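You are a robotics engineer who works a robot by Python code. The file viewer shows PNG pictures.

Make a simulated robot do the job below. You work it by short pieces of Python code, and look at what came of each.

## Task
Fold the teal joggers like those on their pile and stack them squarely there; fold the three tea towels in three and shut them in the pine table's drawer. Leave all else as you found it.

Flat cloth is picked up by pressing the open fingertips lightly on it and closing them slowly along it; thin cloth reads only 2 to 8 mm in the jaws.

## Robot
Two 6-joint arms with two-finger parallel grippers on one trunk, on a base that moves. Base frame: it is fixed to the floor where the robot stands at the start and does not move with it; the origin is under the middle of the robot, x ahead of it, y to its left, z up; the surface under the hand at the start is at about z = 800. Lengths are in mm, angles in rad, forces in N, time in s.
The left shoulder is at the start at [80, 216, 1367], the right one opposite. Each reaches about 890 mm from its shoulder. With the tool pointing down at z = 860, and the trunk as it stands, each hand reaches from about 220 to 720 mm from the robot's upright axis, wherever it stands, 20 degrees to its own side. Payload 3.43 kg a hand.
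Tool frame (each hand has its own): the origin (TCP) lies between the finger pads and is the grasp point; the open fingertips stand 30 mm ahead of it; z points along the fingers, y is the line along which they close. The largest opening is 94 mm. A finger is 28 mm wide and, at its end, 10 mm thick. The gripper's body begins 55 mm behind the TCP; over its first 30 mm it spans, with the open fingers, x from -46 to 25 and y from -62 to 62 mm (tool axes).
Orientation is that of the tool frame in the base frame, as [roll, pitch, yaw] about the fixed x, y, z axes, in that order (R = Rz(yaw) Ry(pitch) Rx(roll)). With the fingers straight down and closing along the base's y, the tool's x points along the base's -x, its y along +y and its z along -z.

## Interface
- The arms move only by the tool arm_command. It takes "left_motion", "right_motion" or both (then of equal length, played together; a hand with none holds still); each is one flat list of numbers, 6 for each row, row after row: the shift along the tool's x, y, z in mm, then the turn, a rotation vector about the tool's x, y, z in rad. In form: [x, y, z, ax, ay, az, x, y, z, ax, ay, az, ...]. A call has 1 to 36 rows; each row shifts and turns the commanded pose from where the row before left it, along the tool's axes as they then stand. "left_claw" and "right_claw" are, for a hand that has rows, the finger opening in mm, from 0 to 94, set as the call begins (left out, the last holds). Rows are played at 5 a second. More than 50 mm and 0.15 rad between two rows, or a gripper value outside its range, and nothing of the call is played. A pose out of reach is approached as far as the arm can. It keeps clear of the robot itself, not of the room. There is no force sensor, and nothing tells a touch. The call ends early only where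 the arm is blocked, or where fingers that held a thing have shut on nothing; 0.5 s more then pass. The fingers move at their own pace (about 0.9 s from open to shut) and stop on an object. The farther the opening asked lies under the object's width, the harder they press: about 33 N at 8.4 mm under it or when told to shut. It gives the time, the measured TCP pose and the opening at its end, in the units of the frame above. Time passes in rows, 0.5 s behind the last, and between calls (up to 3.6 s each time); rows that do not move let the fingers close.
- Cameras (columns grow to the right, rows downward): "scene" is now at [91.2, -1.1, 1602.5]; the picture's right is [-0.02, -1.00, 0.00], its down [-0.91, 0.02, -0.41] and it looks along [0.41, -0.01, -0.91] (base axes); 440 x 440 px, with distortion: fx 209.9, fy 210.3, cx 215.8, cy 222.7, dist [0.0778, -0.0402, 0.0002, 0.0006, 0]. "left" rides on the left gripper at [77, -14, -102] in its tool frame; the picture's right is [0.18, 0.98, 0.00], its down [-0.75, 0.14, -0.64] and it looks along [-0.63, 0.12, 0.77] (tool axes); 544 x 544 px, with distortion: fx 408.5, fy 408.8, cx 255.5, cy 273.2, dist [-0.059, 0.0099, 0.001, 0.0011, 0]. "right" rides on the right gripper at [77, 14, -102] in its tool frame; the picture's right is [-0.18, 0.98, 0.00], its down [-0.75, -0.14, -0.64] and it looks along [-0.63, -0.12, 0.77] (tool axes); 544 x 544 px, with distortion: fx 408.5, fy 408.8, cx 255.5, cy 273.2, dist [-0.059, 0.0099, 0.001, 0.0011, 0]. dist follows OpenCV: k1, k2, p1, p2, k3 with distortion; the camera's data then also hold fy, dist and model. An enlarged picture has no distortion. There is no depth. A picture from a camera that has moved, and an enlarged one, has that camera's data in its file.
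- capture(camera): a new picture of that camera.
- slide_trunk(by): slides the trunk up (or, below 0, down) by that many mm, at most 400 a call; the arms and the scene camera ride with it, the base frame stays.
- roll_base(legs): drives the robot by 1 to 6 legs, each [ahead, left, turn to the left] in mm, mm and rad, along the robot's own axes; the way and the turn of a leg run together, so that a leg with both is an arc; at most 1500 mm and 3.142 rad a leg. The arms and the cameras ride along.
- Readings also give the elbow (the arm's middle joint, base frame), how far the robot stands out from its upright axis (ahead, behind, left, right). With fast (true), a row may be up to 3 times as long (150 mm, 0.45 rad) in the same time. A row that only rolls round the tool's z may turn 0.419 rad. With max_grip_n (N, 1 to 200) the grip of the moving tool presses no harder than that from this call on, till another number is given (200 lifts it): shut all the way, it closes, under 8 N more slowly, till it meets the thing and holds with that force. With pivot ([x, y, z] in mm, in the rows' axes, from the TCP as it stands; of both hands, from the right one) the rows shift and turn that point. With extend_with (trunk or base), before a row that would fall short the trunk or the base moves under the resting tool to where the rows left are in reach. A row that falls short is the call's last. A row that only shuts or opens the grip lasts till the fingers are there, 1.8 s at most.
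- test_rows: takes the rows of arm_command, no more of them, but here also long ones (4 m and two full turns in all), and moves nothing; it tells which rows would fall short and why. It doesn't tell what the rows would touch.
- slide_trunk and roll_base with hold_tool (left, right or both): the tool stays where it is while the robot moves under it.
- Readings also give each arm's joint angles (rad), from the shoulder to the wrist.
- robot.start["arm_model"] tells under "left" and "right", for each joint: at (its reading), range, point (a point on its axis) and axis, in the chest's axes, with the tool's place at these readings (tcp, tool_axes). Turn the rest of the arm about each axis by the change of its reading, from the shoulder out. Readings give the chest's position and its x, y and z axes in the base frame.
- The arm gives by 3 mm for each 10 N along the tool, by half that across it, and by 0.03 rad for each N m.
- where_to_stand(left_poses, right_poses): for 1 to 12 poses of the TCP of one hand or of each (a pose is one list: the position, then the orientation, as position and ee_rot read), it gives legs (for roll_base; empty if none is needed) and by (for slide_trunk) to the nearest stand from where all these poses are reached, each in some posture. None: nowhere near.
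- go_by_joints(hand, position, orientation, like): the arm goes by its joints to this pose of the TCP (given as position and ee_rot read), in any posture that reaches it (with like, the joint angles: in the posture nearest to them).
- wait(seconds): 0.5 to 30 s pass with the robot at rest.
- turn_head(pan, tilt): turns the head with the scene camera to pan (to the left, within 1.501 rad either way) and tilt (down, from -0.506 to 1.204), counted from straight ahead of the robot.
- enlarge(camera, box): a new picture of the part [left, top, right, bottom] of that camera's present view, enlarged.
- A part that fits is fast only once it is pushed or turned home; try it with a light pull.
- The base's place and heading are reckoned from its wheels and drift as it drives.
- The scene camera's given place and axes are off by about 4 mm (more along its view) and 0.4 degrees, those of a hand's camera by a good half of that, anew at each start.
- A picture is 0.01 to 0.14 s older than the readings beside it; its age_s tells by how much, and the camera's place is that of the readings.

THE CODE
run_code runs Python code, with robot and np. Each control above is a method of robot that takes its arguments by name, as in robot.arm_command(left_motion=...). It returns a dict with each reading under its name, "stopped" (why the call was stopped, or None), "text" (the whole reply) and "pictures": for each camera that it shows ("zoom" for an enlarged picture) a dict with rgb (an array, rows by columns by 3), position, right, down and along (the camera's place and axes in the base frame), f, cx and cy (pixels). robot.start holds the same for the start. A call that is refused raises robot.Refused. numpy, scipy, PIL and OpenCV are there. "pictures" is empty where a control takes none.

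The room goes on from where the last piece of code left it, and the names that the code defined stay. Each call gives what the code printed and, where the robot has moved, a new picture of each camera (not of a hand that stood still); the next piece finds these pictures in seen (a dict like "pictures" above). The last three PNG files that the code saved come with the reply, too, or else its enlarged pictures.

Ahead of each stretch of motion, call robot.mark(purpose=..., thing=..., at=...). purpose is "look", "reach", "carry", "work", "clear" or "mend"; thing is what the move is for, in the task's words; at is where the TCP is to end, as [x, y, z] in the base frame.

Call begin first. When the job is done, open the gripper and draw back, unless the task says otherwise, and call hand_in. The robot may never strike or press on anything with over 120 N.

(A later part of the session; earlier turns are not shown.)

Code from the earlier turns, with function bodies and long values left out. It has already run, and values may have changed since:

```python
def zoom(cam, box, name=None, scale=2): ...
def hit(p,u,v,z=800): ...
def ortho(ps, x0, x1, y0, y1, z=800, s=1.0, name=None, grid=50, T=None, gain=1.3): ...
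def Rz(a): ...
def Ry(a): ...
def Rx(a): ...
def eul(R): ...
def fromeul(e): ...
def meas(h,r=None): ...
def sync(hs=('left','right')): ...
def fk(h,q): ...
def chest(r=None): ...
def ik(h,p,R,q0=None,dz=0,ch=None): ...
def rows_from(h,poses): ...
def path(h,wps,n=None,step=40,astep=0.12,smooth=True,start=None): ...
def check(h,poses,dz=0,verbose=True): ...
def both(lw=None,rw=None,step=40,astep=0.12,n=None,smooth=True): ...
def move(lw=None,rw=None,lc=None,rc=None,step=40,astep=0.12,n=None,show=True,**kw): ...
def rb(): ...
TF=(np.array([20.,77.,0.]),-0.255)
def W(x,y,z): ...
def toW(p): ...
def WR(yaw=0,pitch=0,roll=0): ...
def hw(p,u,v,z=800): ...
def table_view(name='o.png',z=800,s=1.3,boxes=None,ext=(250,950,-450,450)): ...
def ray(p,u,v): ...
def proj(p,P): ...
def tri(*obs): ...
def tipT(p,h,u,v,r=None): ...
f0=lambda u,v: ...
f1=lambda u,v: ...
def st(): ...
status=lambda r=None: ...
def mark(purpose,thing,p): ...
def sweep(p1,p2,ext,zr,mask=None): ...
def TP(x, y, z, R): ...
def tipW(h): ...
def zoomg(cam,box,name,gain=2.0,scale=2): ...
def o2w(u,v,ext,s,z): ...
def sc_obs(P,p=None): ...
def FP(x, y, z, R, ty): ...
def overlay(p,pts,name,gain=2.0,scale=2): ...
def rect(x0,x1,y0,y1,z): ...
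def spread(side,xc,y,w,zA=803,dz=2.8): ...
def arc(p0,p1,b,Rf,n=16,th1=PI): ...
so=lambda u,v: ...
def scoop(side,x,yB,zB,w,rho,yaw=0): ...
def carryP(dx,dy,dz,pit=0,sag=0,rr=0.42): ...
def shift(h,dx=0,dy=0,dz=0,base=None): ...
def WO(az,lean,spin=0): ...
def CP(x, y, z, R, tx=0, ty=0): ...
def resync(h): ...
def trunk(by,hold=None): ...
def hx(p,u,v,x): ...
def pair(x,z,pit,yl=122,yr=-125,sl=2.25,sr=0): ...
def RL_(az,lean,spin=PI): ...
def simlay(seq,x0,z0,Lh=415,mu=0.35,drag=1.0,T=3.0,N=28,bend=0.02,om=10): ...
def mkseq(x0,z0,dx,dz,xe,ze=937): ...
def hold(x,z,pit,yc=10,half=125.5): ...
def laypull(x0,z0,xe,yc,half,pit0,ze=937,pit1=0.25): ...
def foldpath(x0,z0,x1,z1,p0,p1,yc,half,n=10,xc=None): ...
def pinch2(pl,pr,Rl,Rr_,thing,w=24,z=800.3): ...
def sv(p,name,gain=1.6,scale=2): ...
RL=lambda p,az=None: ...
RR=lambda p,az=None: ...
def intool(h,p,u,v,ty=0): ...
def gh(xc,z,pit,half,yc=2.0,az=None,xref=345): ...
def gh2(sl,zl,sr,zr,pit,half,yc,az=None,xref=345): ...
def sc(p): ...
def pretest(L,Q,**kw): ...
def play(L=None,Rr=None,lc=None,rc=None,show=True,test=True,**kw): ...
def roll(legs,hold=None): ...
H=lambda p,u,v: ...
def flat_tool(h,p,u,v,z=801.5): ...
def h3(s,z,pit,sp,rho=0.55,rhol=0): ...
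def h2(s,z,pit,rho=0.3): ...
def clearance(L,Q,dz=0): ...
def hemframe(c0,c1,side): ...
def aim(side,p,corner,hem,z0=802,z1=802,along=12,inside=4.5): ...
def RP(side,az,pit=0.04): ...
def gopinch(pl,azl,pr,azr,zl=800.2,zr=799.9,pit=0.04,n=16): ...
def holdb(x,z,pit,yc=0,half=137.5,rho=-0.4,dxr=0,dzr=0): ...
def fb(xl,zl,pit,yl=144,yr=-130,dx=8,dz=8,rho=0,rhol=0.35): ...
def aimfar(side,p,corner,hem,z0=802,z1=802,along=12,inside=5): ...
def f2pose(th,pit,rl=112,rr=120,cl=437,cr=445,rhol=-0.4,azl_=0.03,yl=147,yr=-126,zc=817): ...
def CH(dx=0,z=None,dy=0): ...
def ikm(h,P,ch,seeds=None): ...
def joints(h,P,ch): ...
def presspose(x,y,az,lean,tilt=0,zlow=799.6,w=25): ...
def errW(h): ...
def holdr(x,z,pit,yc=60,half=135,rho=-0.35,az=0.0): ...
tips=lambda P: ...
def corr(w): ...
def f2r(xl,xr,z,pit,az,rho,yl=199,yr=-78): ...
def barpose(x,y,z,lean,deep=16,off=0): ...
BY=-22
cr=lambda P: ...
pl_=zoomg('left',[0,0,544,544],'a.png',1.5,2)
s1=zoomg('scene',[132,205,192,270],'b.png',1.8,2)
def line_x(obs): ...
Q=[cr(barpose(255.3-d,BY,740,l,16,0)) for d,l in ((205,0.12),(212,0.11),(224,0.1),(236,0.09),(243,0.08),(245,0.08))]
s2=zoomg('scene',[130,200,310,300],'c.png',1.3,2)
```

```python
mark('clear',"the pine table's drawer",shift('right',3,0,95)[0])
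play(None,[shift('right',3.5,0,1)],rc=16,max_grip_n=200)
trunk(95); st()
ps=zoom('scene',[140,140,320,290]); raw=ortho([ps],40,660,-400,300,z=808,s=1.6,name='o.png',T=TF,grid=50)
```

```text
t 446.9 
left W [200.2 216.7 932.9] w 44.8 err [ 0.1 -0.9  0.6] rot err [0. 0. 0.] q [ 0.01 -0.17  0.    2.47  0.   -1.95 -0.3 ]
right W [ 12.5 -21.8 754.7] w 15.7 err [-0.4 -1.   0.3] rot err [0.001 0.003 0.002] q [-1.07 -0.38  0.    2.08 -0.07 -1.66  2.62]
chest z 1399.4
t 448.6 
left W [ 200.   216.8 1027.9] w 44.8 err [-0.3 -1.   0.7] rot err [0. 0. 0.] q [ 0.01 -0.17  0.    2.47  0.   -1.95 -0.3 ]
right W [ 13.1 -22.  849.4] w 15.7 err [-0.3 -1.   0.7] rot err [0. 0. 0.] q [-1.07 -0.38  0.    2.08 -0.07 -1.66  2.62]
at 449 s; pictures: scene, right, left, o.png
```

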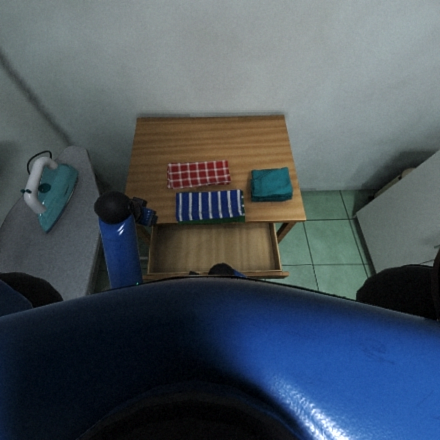

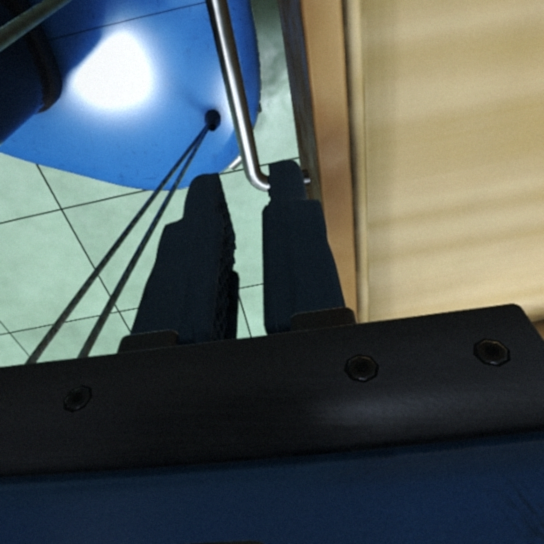

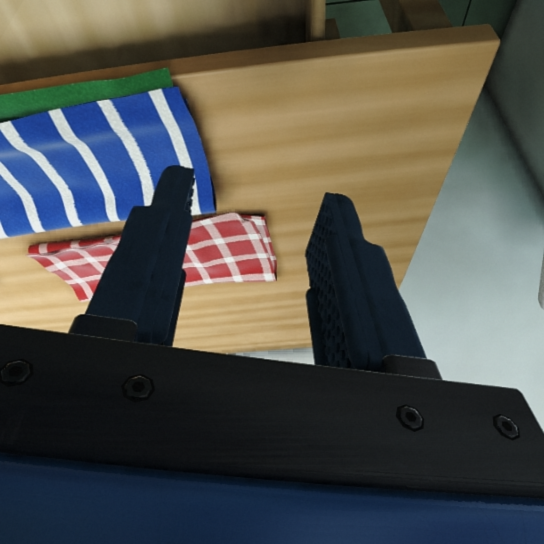

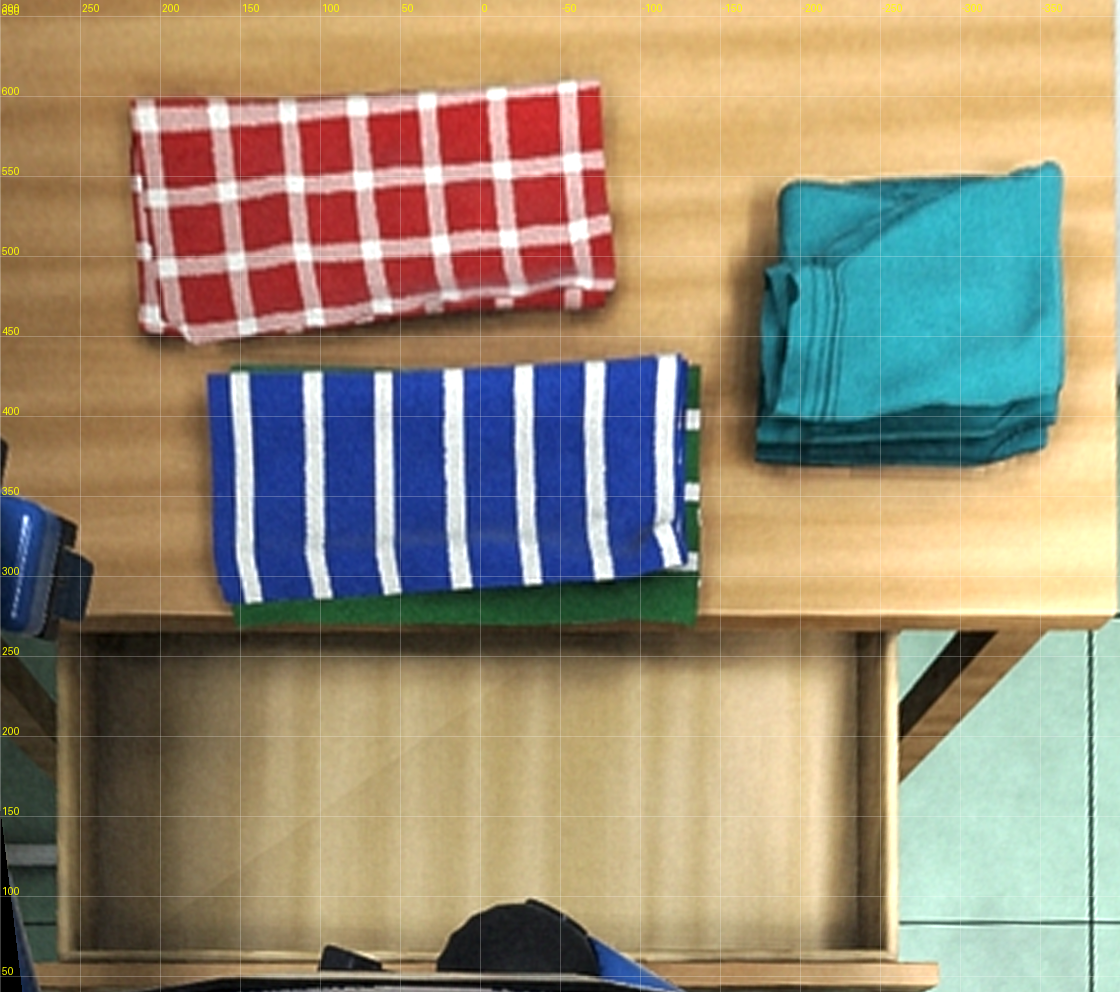

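```python
hl=scoop('left',360,118,850,56,0.2); hr=scoop('right',345,-50,870,56,0.2)
L,Q=both([TP(300,175,910,WO(0,0.15,-0.1)@Rx(0.1)*1),hl] if False else [hl],[TP(110,-40,835,WO(0,0.15,-1.2)),TP(250,-65,870,WO(0,0.15,-0.45)),hr],step=42,astep=0.125)
print(len(L),check('left',L)[0],check('right',Q)[0],clearance(L,Q),pretest(L,Q))
```

```text
16 3.0072560778195764e-13 1.4564555718110054e-12 [244. 247. 251. 255. 257. 259. 260. 260. 255. 250. 246. 243. 241. 239.
 238. 238.] every row is in reach
at 449 s; pictures: scene
```

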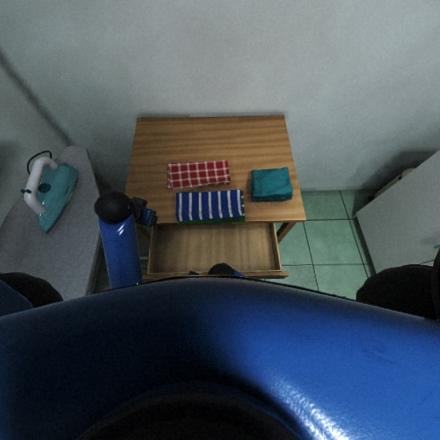

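```python
mark('reach','green and blue tea towels',hl[0])
play(L,Q,lc=56,rc=56)
pl_=zoomg('left',[60,0,460,400],'a.png',1.5,2); pr_=zoomg('right',[0,0,400,400],'b.png',1.4,2)
```

```text
t 452.7 
left W [360.9 150.6 873.6] w 56.0 err [ 0.9 -1.8 -0. ] rot err [-0.004 -0.003  0.002] q [-0.04  0.32  0.    1.4   0.2  -1.7   0.08]
right W [344.2 -84.9 896.1] w 55.6 err [-0.8 -0.6  2.5] rot err [-0.001 -0.005  0.   ] q [-0.2   0.3   0.    1.48  0.2  -1.74  0.23]
at 453 s; pictures: scene, right, left, a.png, b.png
```

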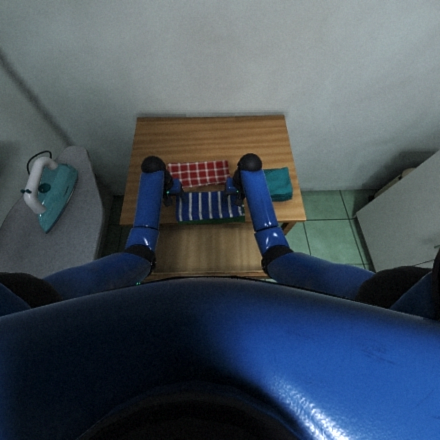

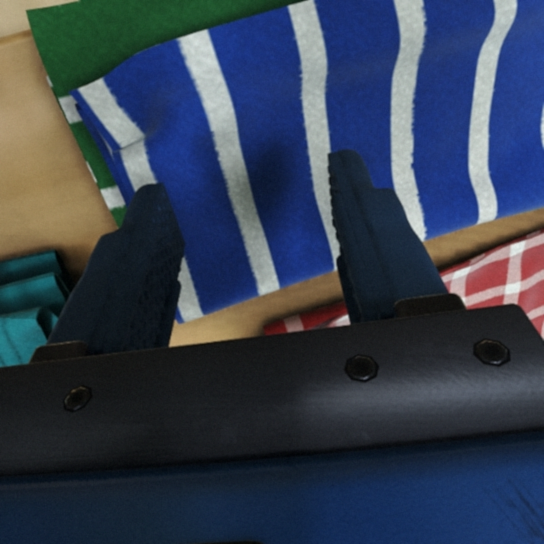

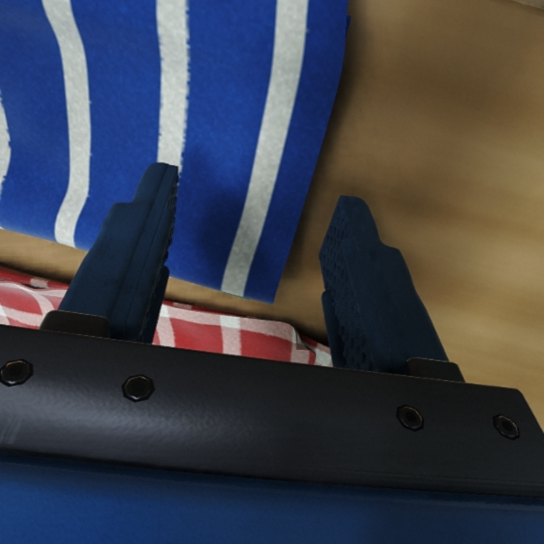

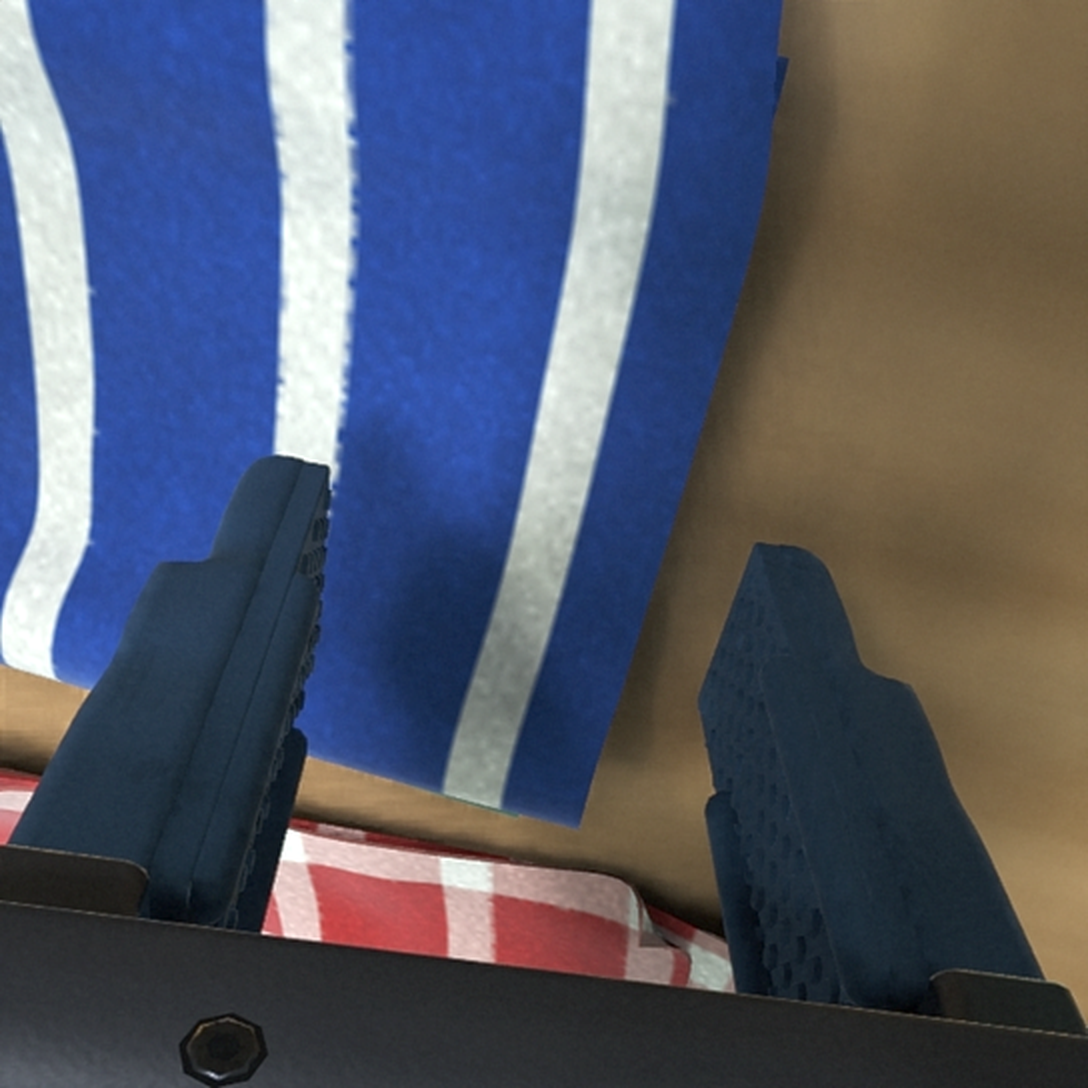

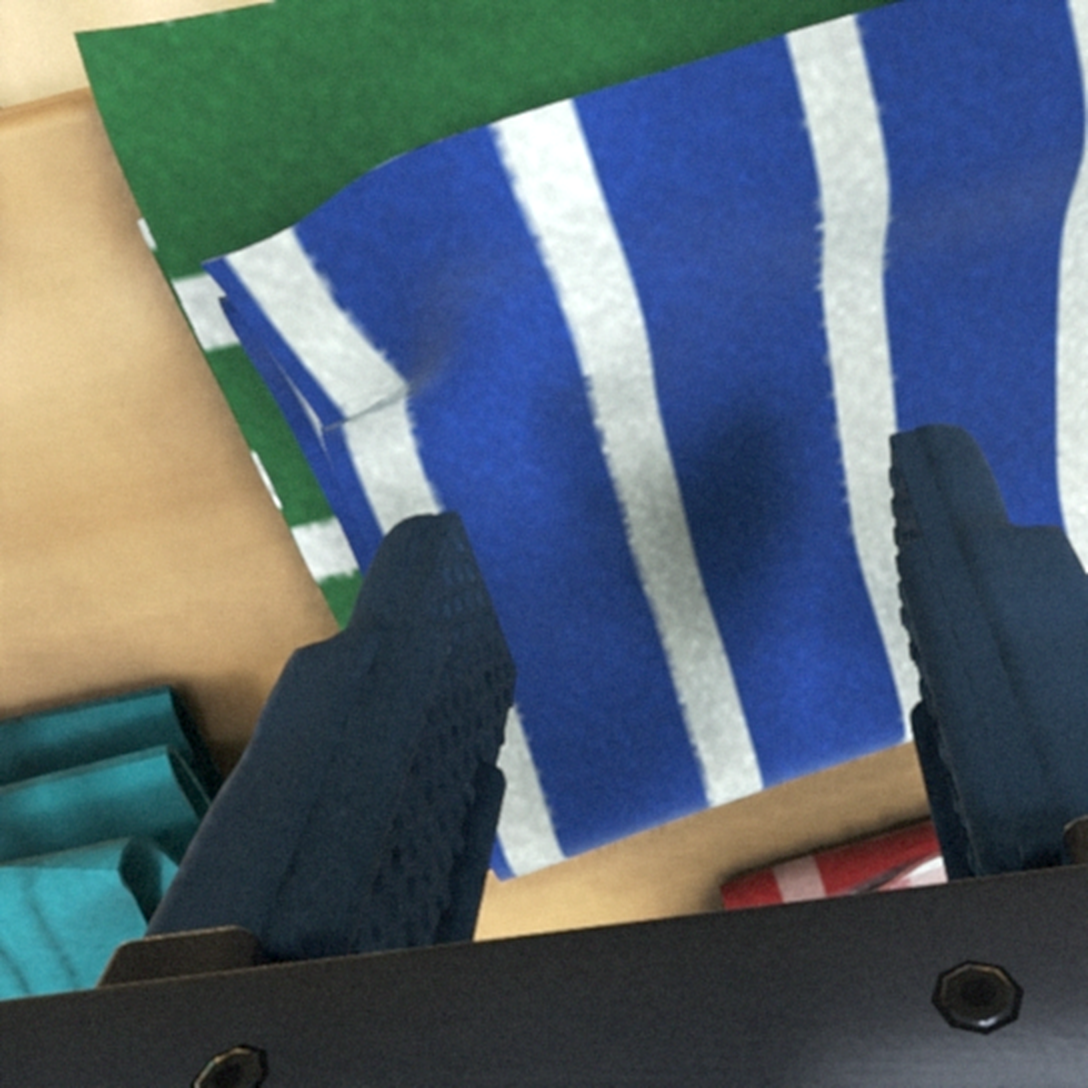

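```python
for z in (810,816): print(z,'blue L edge',hw(pl_,700/2,420/2,z),hw(pl_,750/2,250/2,z),hw(pl_,640/2,620/2,z))
print('green far-left',hw(pl_,520/2,817/2,812),hw(pl_,520/2,817/2,818))
print('green R edge',hw(pr_,290/2,530/2,806),hw(pr_,140/2,222/2,806),hw(pr_,77/2,33/2,806),'blue R',hw(pr_,340/2,520/2,813))
print(tipW('left'),tipW('right'))
```

```text
810 blue L edge [345.7 162.2 810. ] [320.3 162.  810. ] [383.5 162.2 810. ]
816 blue L edge [343.4 162.  816. ] [319.  161.8 816. ] [379.9 162.  816. ]
green far-left [436.  150.1 812. ] [430.4 150.3 818. ]
green R edge [ 347.7 -147.1  806. ] [ 293.8 -147.3  806. ] [ 269.8 -143.7  806. ] blue R [ 345.3 -136.1  813. ]
[361.  144.6 844.2] [344.3 -79.  866.7]
at 453 s; pictures: none, as the robot has not moved
```

```python
eL=errW('left'); cl_=lambda P: shift('left',*(-eL),P)
move([cl_(scoop('left',360,118,825,56,0.19)),cl_(scoop('left',360,118,810.5,56,0.19))],None,step=14)
print(tipW('left'))
play([cl_(scoop('left',360,118,810.5,42,0.25))],None,lc=42,max_grip_n=14,show=False)
play([cl_(scoop('left',360,118,810.5,30,0.34))],None,lc=30)
pl_=zoomg('left',[130,40,430,340],'a.png',1.6,2)
```

```text
t 453.9 
left W [360.1 152.1 837.3] w 55.6 err [ 0.9 -1.8  2.8] rot err [-0.003 -0.004  0.001] q [-0.04  0.32  0.    1.28  0.19 -1.58  0.06]
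right W [343.3 -84.9 896.7] w 55.6 err [-1.7 -0.6  3.1] rot err [-0.001 -0.005  0.   ] q [-0.2   0.3   0.    1.48  0.2  -1.74  0.23]
[360.2 146.4 807.8]
t 455.7 
left W [359.2 145.7 837.5] w 31.9 err [0.  0.8 4. ] rot err [ 0.007 -0.005  0.002] q [-0.    0.32  0.    1.26  0.33 -1.57  0.01]
right W [343.3 -83.8 897. ] w 55.6 err [-1.7  0.6  3.4] rot err [-0.001 -0.005  0.002] q [-0.2   0.3   0.    1.48  0.2  -1.74  0.23]
at 456 s; pictures: scene, left, a.png
```

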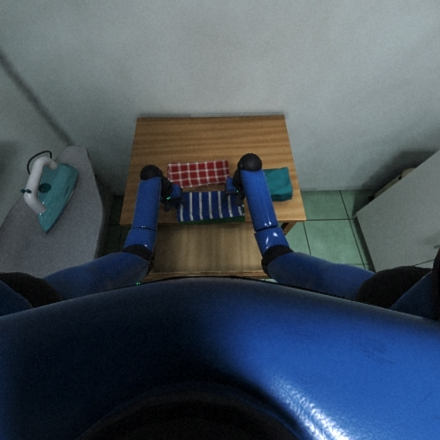

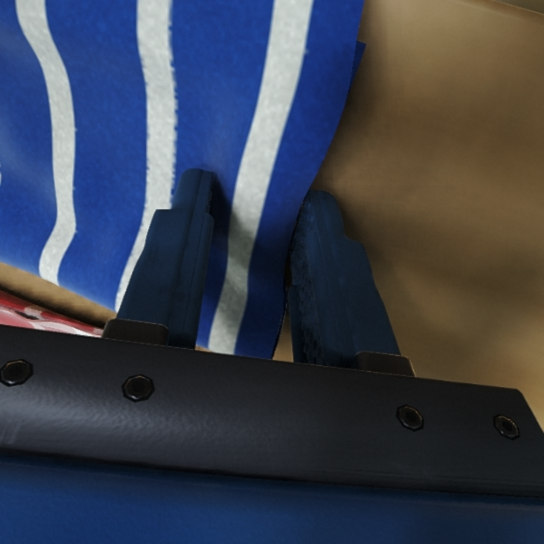

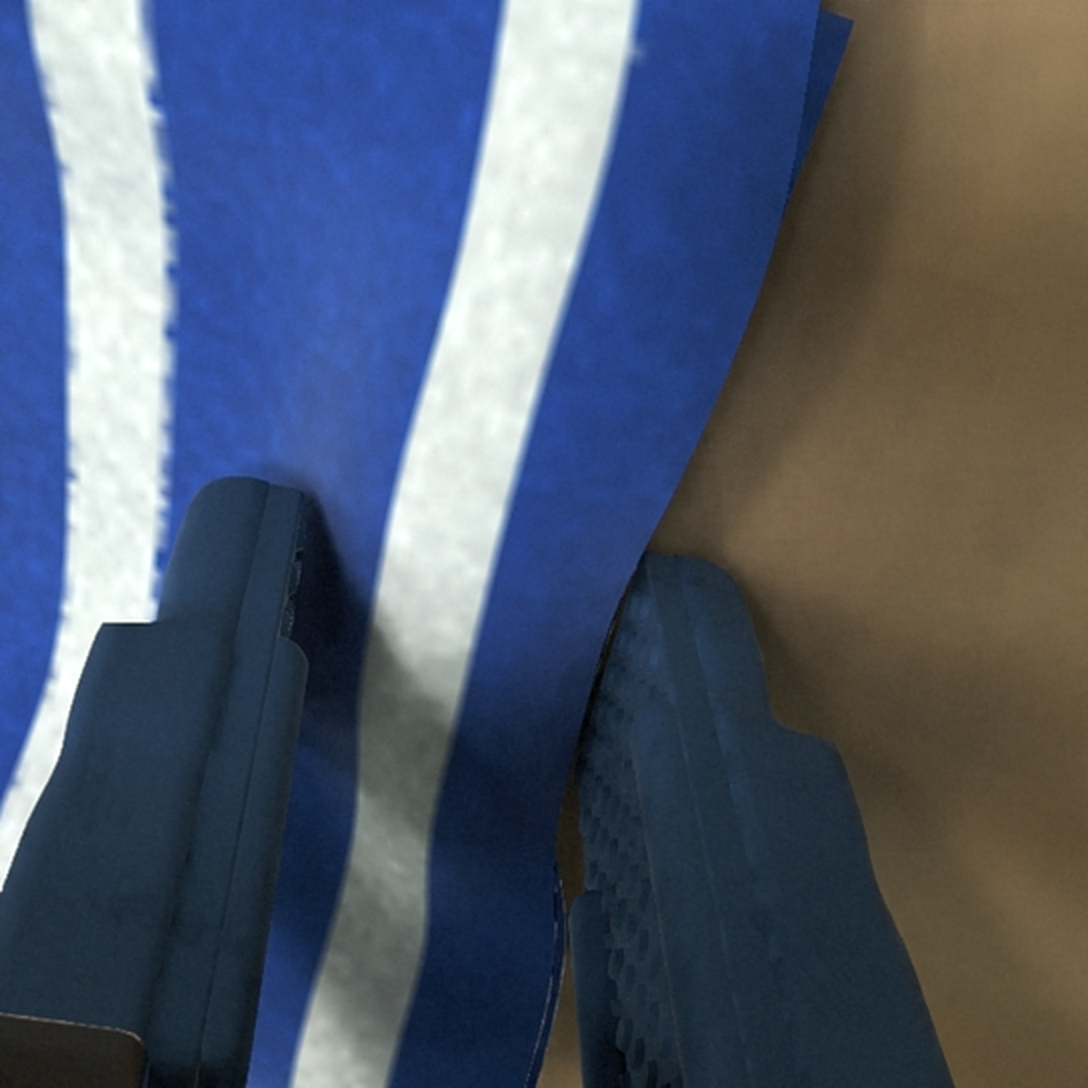

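```python
play([cl_(scoop('left',360,118,810.8,26,0.38)),cl_(scoop('left',360,118,811,22,0.43)),cl_(scoop('left',360,118,811.5,19,0.48)),cl_(scoop('left',360,118,811.5,19,0.48))],None,lc=0,max_grip_n=18)
pl_=zoomg('left',[130,40,430,340],'a.png',1.6,2)
s1=zoomg('scene',[160,180,210,230],'b.png',1.5,2)
```

```text
t 457.3 
left W [360.2 141.  836.7] w 12.1 err [ 1.1 -1.9  3.4] rot err [-0.01  -0.005  0.003] q [ 0.05  0.33  0.    1.2   0.49 -1.55 -0.06]
right W [343.5 -85.2 897. ] w 55.6 err [-1.5 -0.8  3.4] rot err [-0.001 -0.005  0.   ] q [-0.2   0.3   0.    1.48  0.2  -1.74  0.23]
at 457 s; pictures: scene, left, a.png, b.png
```

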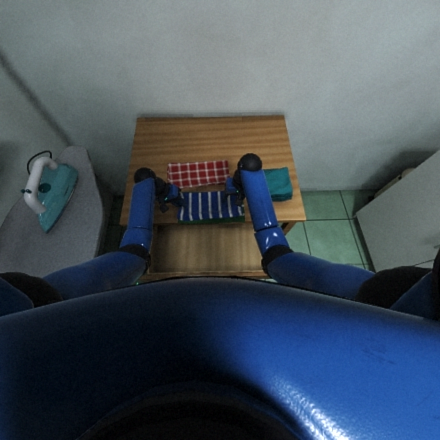

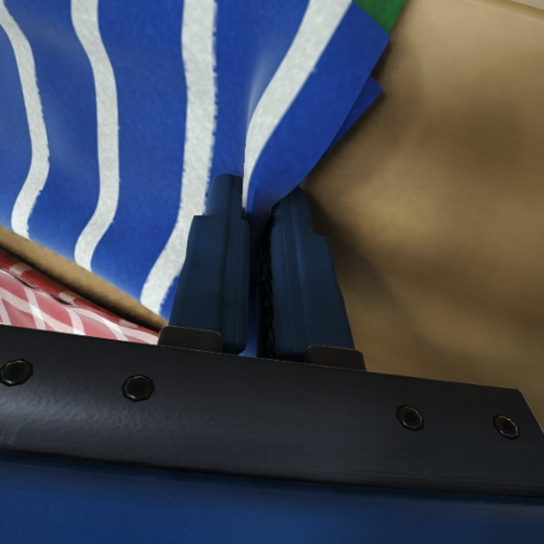

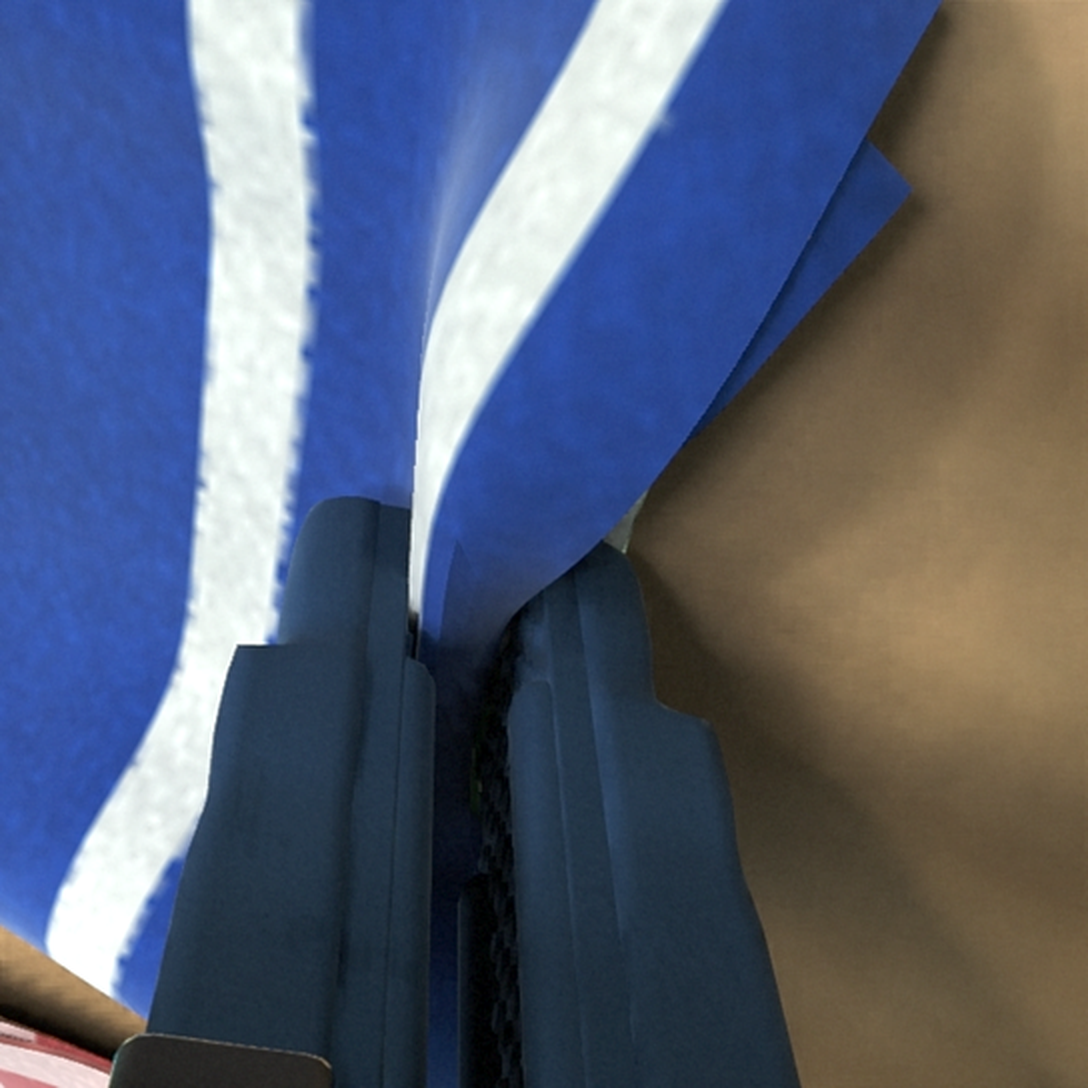

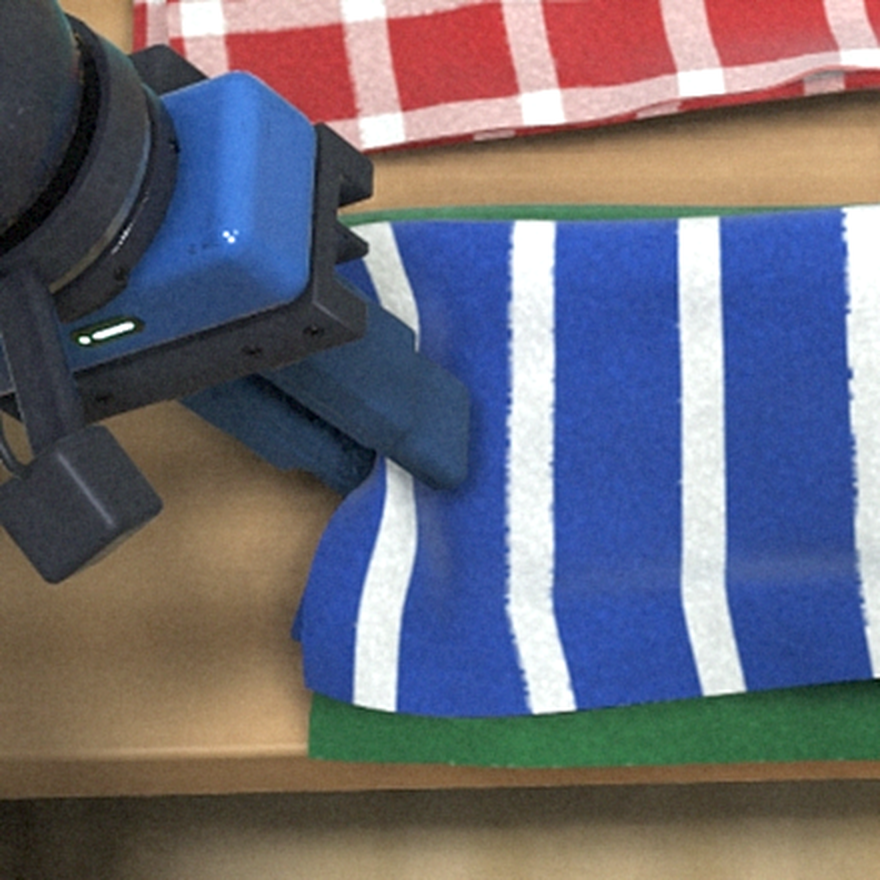

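```python
mark('carry','green and blue tea towels',shift('left',0,62,12)[0])
move([shift('left',0,6,10),shift('left',0,24,15)],None,step=10,lc=0,max_grip_n=26)
pl_=zoomg('left',[130,0,470,340],'a.png',1.6,2)
s1=zoomg('scene',[155,165,255,235],'b.png',1.5,2)
```

```text
t 458.6 
left W [359.9 165.4 849.1] w 7.9 err [ 0.8 -1.5  0.8] rot err [-0.001  0.003 -0.005] q [ 0.1   0.33  0.    1.24  0.48 -1.62 -0.09]
right W [344.4 -85.  896.5] w 55.6 err [-0.6 -0.6  2.9] rot err [-0.001 -0.005  0.   ] q [-0.2   0.3   0.    1.48  0.2  -1.74  0.23]
at 459 s; pictures: scene, left, a.png, b.png
```

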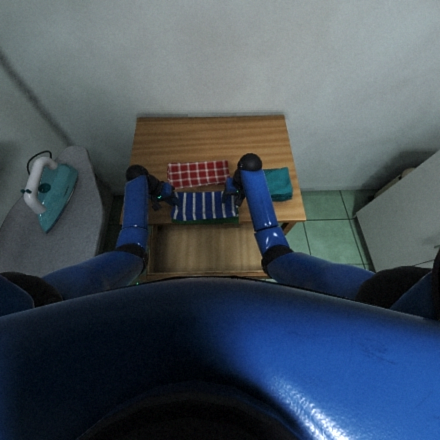

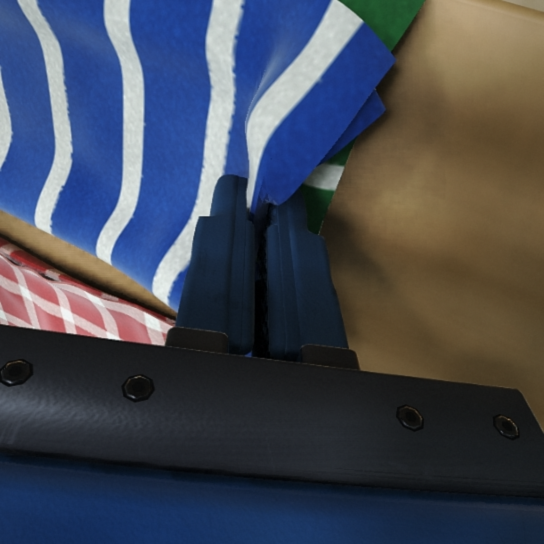

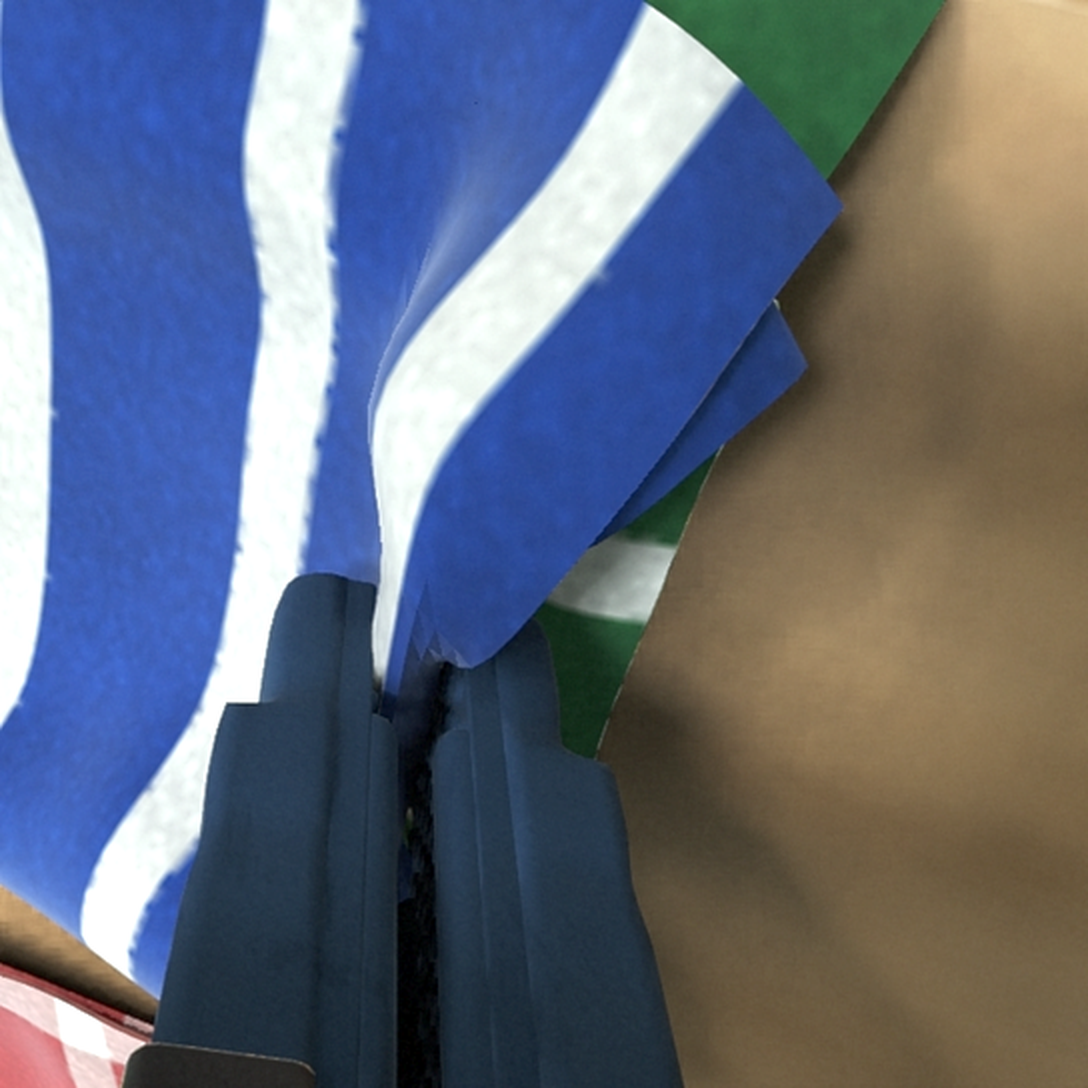

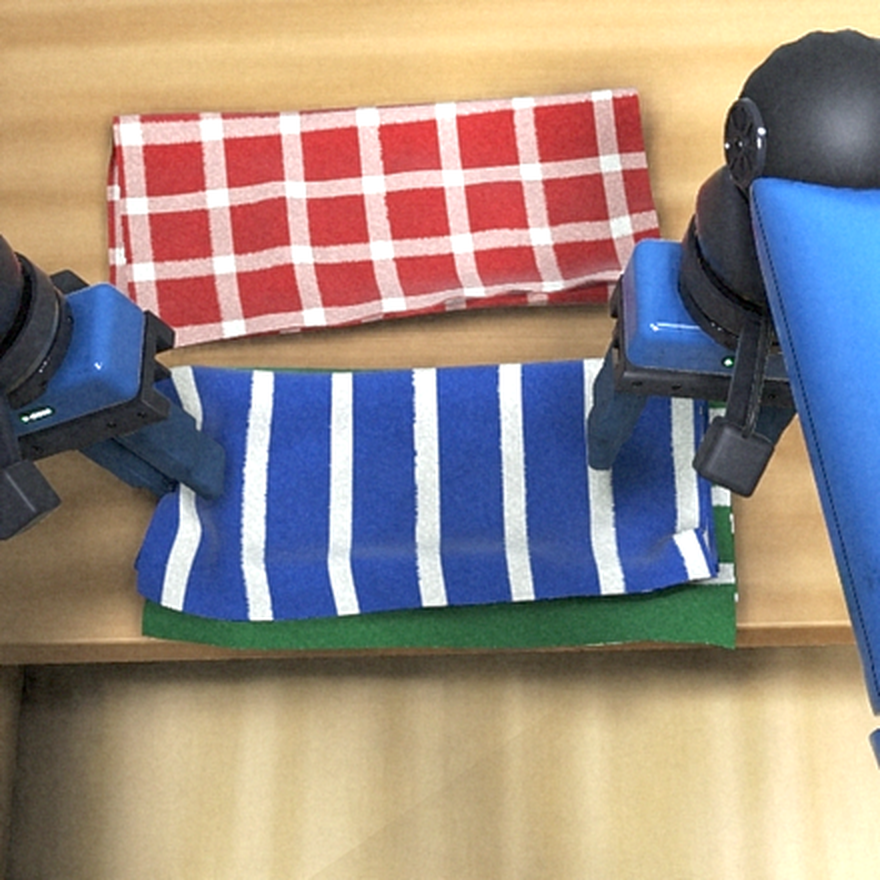

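```python
for z in (806,812,818): print(z,[list(hw(pl_,u/2,v/2,z)[:2]) for u,v in ((940,0),(832,175),(720,450),(660,600),(600,755))])
print(tipW('left'))
pr_=zoomg('right',[0,0,544,544],'b.png',1.4,2)
print('green right edge',hw(s1,735/2,640/2,806),hw(s1,735/2,510/2,806),'blue',hw(s1,717/2,572/2,815),'green left',hw(s1,143/2,635/2,806))
pz=zoomg('left',[200,120,340,300],'a.png',2.5,2)
```

```text
806 [[np.float64(285.3), np.float64(181.4)], [np.float64(299.9), np.float64(177.7)], [np.float64(327.0), np.float64(176.4)], [np.float64(345.4), np.float64(175.6)], [np.float64(368.0), np.float64(174.9)]]
812 [[np.float64(285.2), np.float64(182.2)], [np.float64(299.1), np.float64(178.7)], [np.float64(325.1), np.float64(177.4)], [np.float64(342.7), np.float64(176.6)], [np.float64(364.4), np.float64(175.9)]]
818 [[np.float64(285.1), np.float64(183.0)], [np.float64(298.4), np.float64(179.6)], [np.float64(323.2), np.float64(178.4)], [np.float64(340.1), np.float64(177.7)], [np.float64(360.7), np.float64(177.0)]]
[359.8 151.5 822.5]
green right edge [ 269.2 -107.6  806. ] [ 341.  -112.6  806. ] blue [ 302.  -100.1  815. ] green left [279.  182.1 806. ]
at 459 s; pictures: b.png, a.png
```

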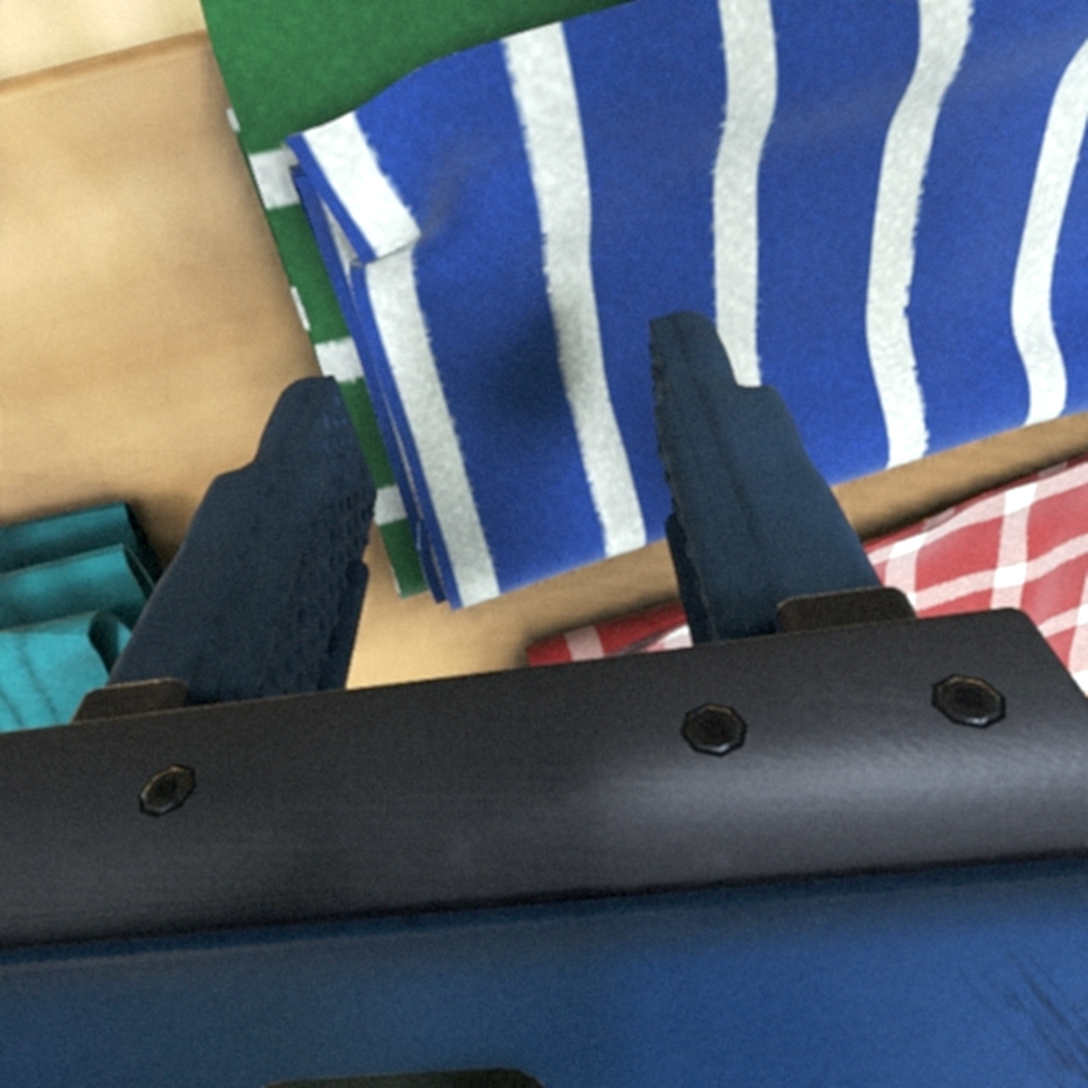

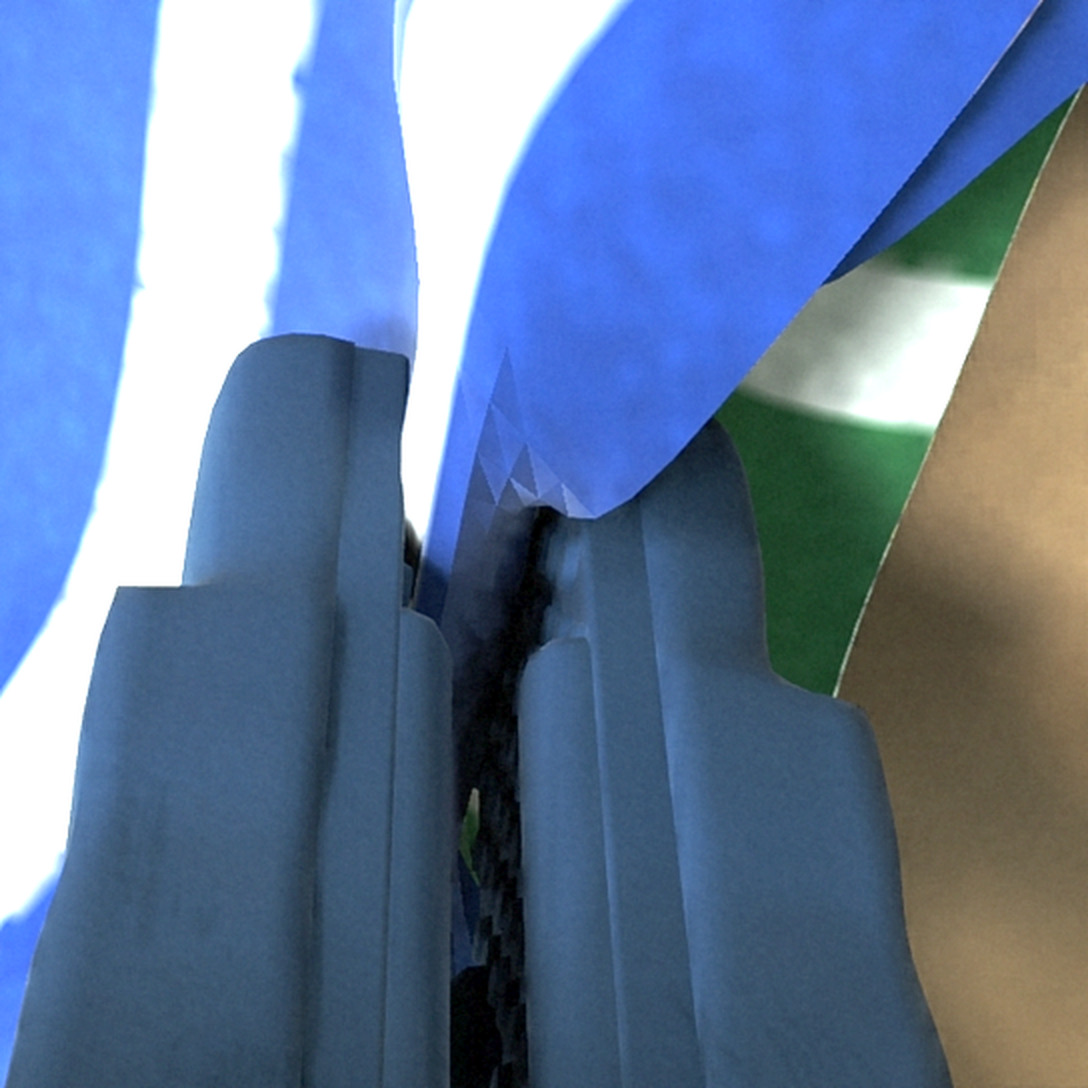

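```python
mark('mend','green and blue tea towels',shift('left',0,0,0)[0])
play([cl_(scoop('left',360,143,820,19,0.46)),cl_(scoop('left',360,143,814,19,0.42))],None,show=False)
play([cl_(scoop('left',360,143,813.5,36,0.25)),cl_(scoop('left',360,142,814,52,0.12)),cl_(scoop('left',360,135,826,60,0.05)),cl_(scoop('left',360,122,838,60,0.0))],None,lc=60,max_grip_n=200)
pl_=zoomg('left',[60,0,460,400],'a.png',1.5,2)
s1=zoomg('scene',[155,165,255,235],'b.png',1.5,2)
```

```text
Traceback (most recent call last):
  File "code234", line 3, in <module>
    play([cl_(scoop('left',360,143,813.5,36,0.25)),cl_(scoop('left',360,142,814,52,0.12)),cl_(scoop('left',360,135,826,60,0.05)),cl_(scoop('left',360,122,838,60,0.0))],None,lc=60,max_grip_n=200)
    ~~~~^^^^^^^^^^^^^^^^^^^^^^^^^^^^^^^^^^^^^^^^^^^^^^^^^^^^^^^^^^^^^^^^^^^^^^^^^^^^^^^^^^^^^^^^^^^^^^^^^^^^^^^^^^^^^^^^^^^^^^^^^^^^^^^^^^^^^^^^^^^^^^^^^^^^^^^^^^^^^^^^^^^^^^^^^^^^^^^^^^^^^^^^^^
  File "code112", line 14, in play
    r=_play0(L,Rr,lc,rc,False,**kw)
  File "code4", line 82, in play
    r=robot.arm_command(**args); S['r']=r
Refused: row 1 steps farther than a row can; nothing moved
at 461 s; pictures: scene, left
```

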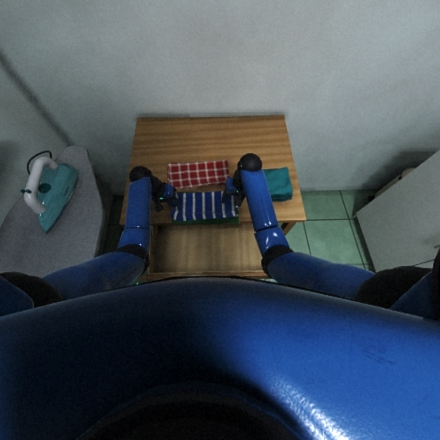

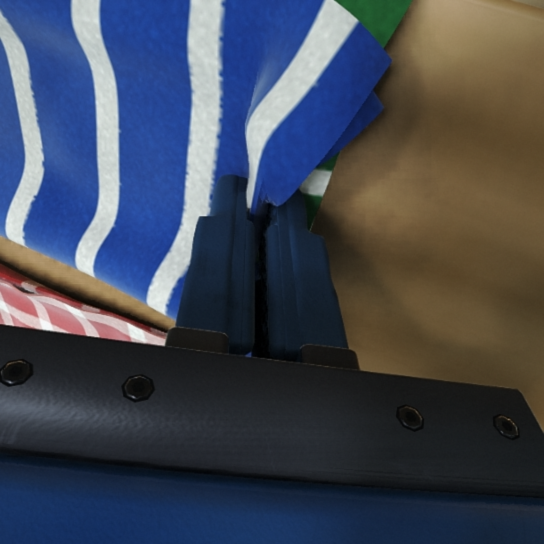

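```python
play([cl_(scoop('left',360,143,814,36,0.29)),cl_(scoop('left',360,142,815,54,0.16)),cl_(scoop('left',360,135,827,60,0.07)),cl_(scoop('left',360,122,838,60,0.0))],None,lc=60,max_grip_n=200)
pl_=zoomg('left',[60,0,460,400],'a.png',1.5,2)
s1=zoomg('scene',[155,165,255,235],'b.png',1.5,2)
```

```text
t 463.1 
left W [360.2 153.6 868.4] w 59.9 err [ 1.1 -1.2  0.4] rot err [-0.002 -0.003  0.   ] q [-0.13  0.33  0.    1.38  0.   -1.7   0.13]
right W [344.4 -84.6 896.6] w 55.6 err [-0.6 -0.2  3. ] rot err [-0.001 -0.005  0.   ] q [-0.2   0.3   0.    1.48  0.2  -1.74  0.23]
at 463 s; pictures: scene, left, a.png, b.png
```

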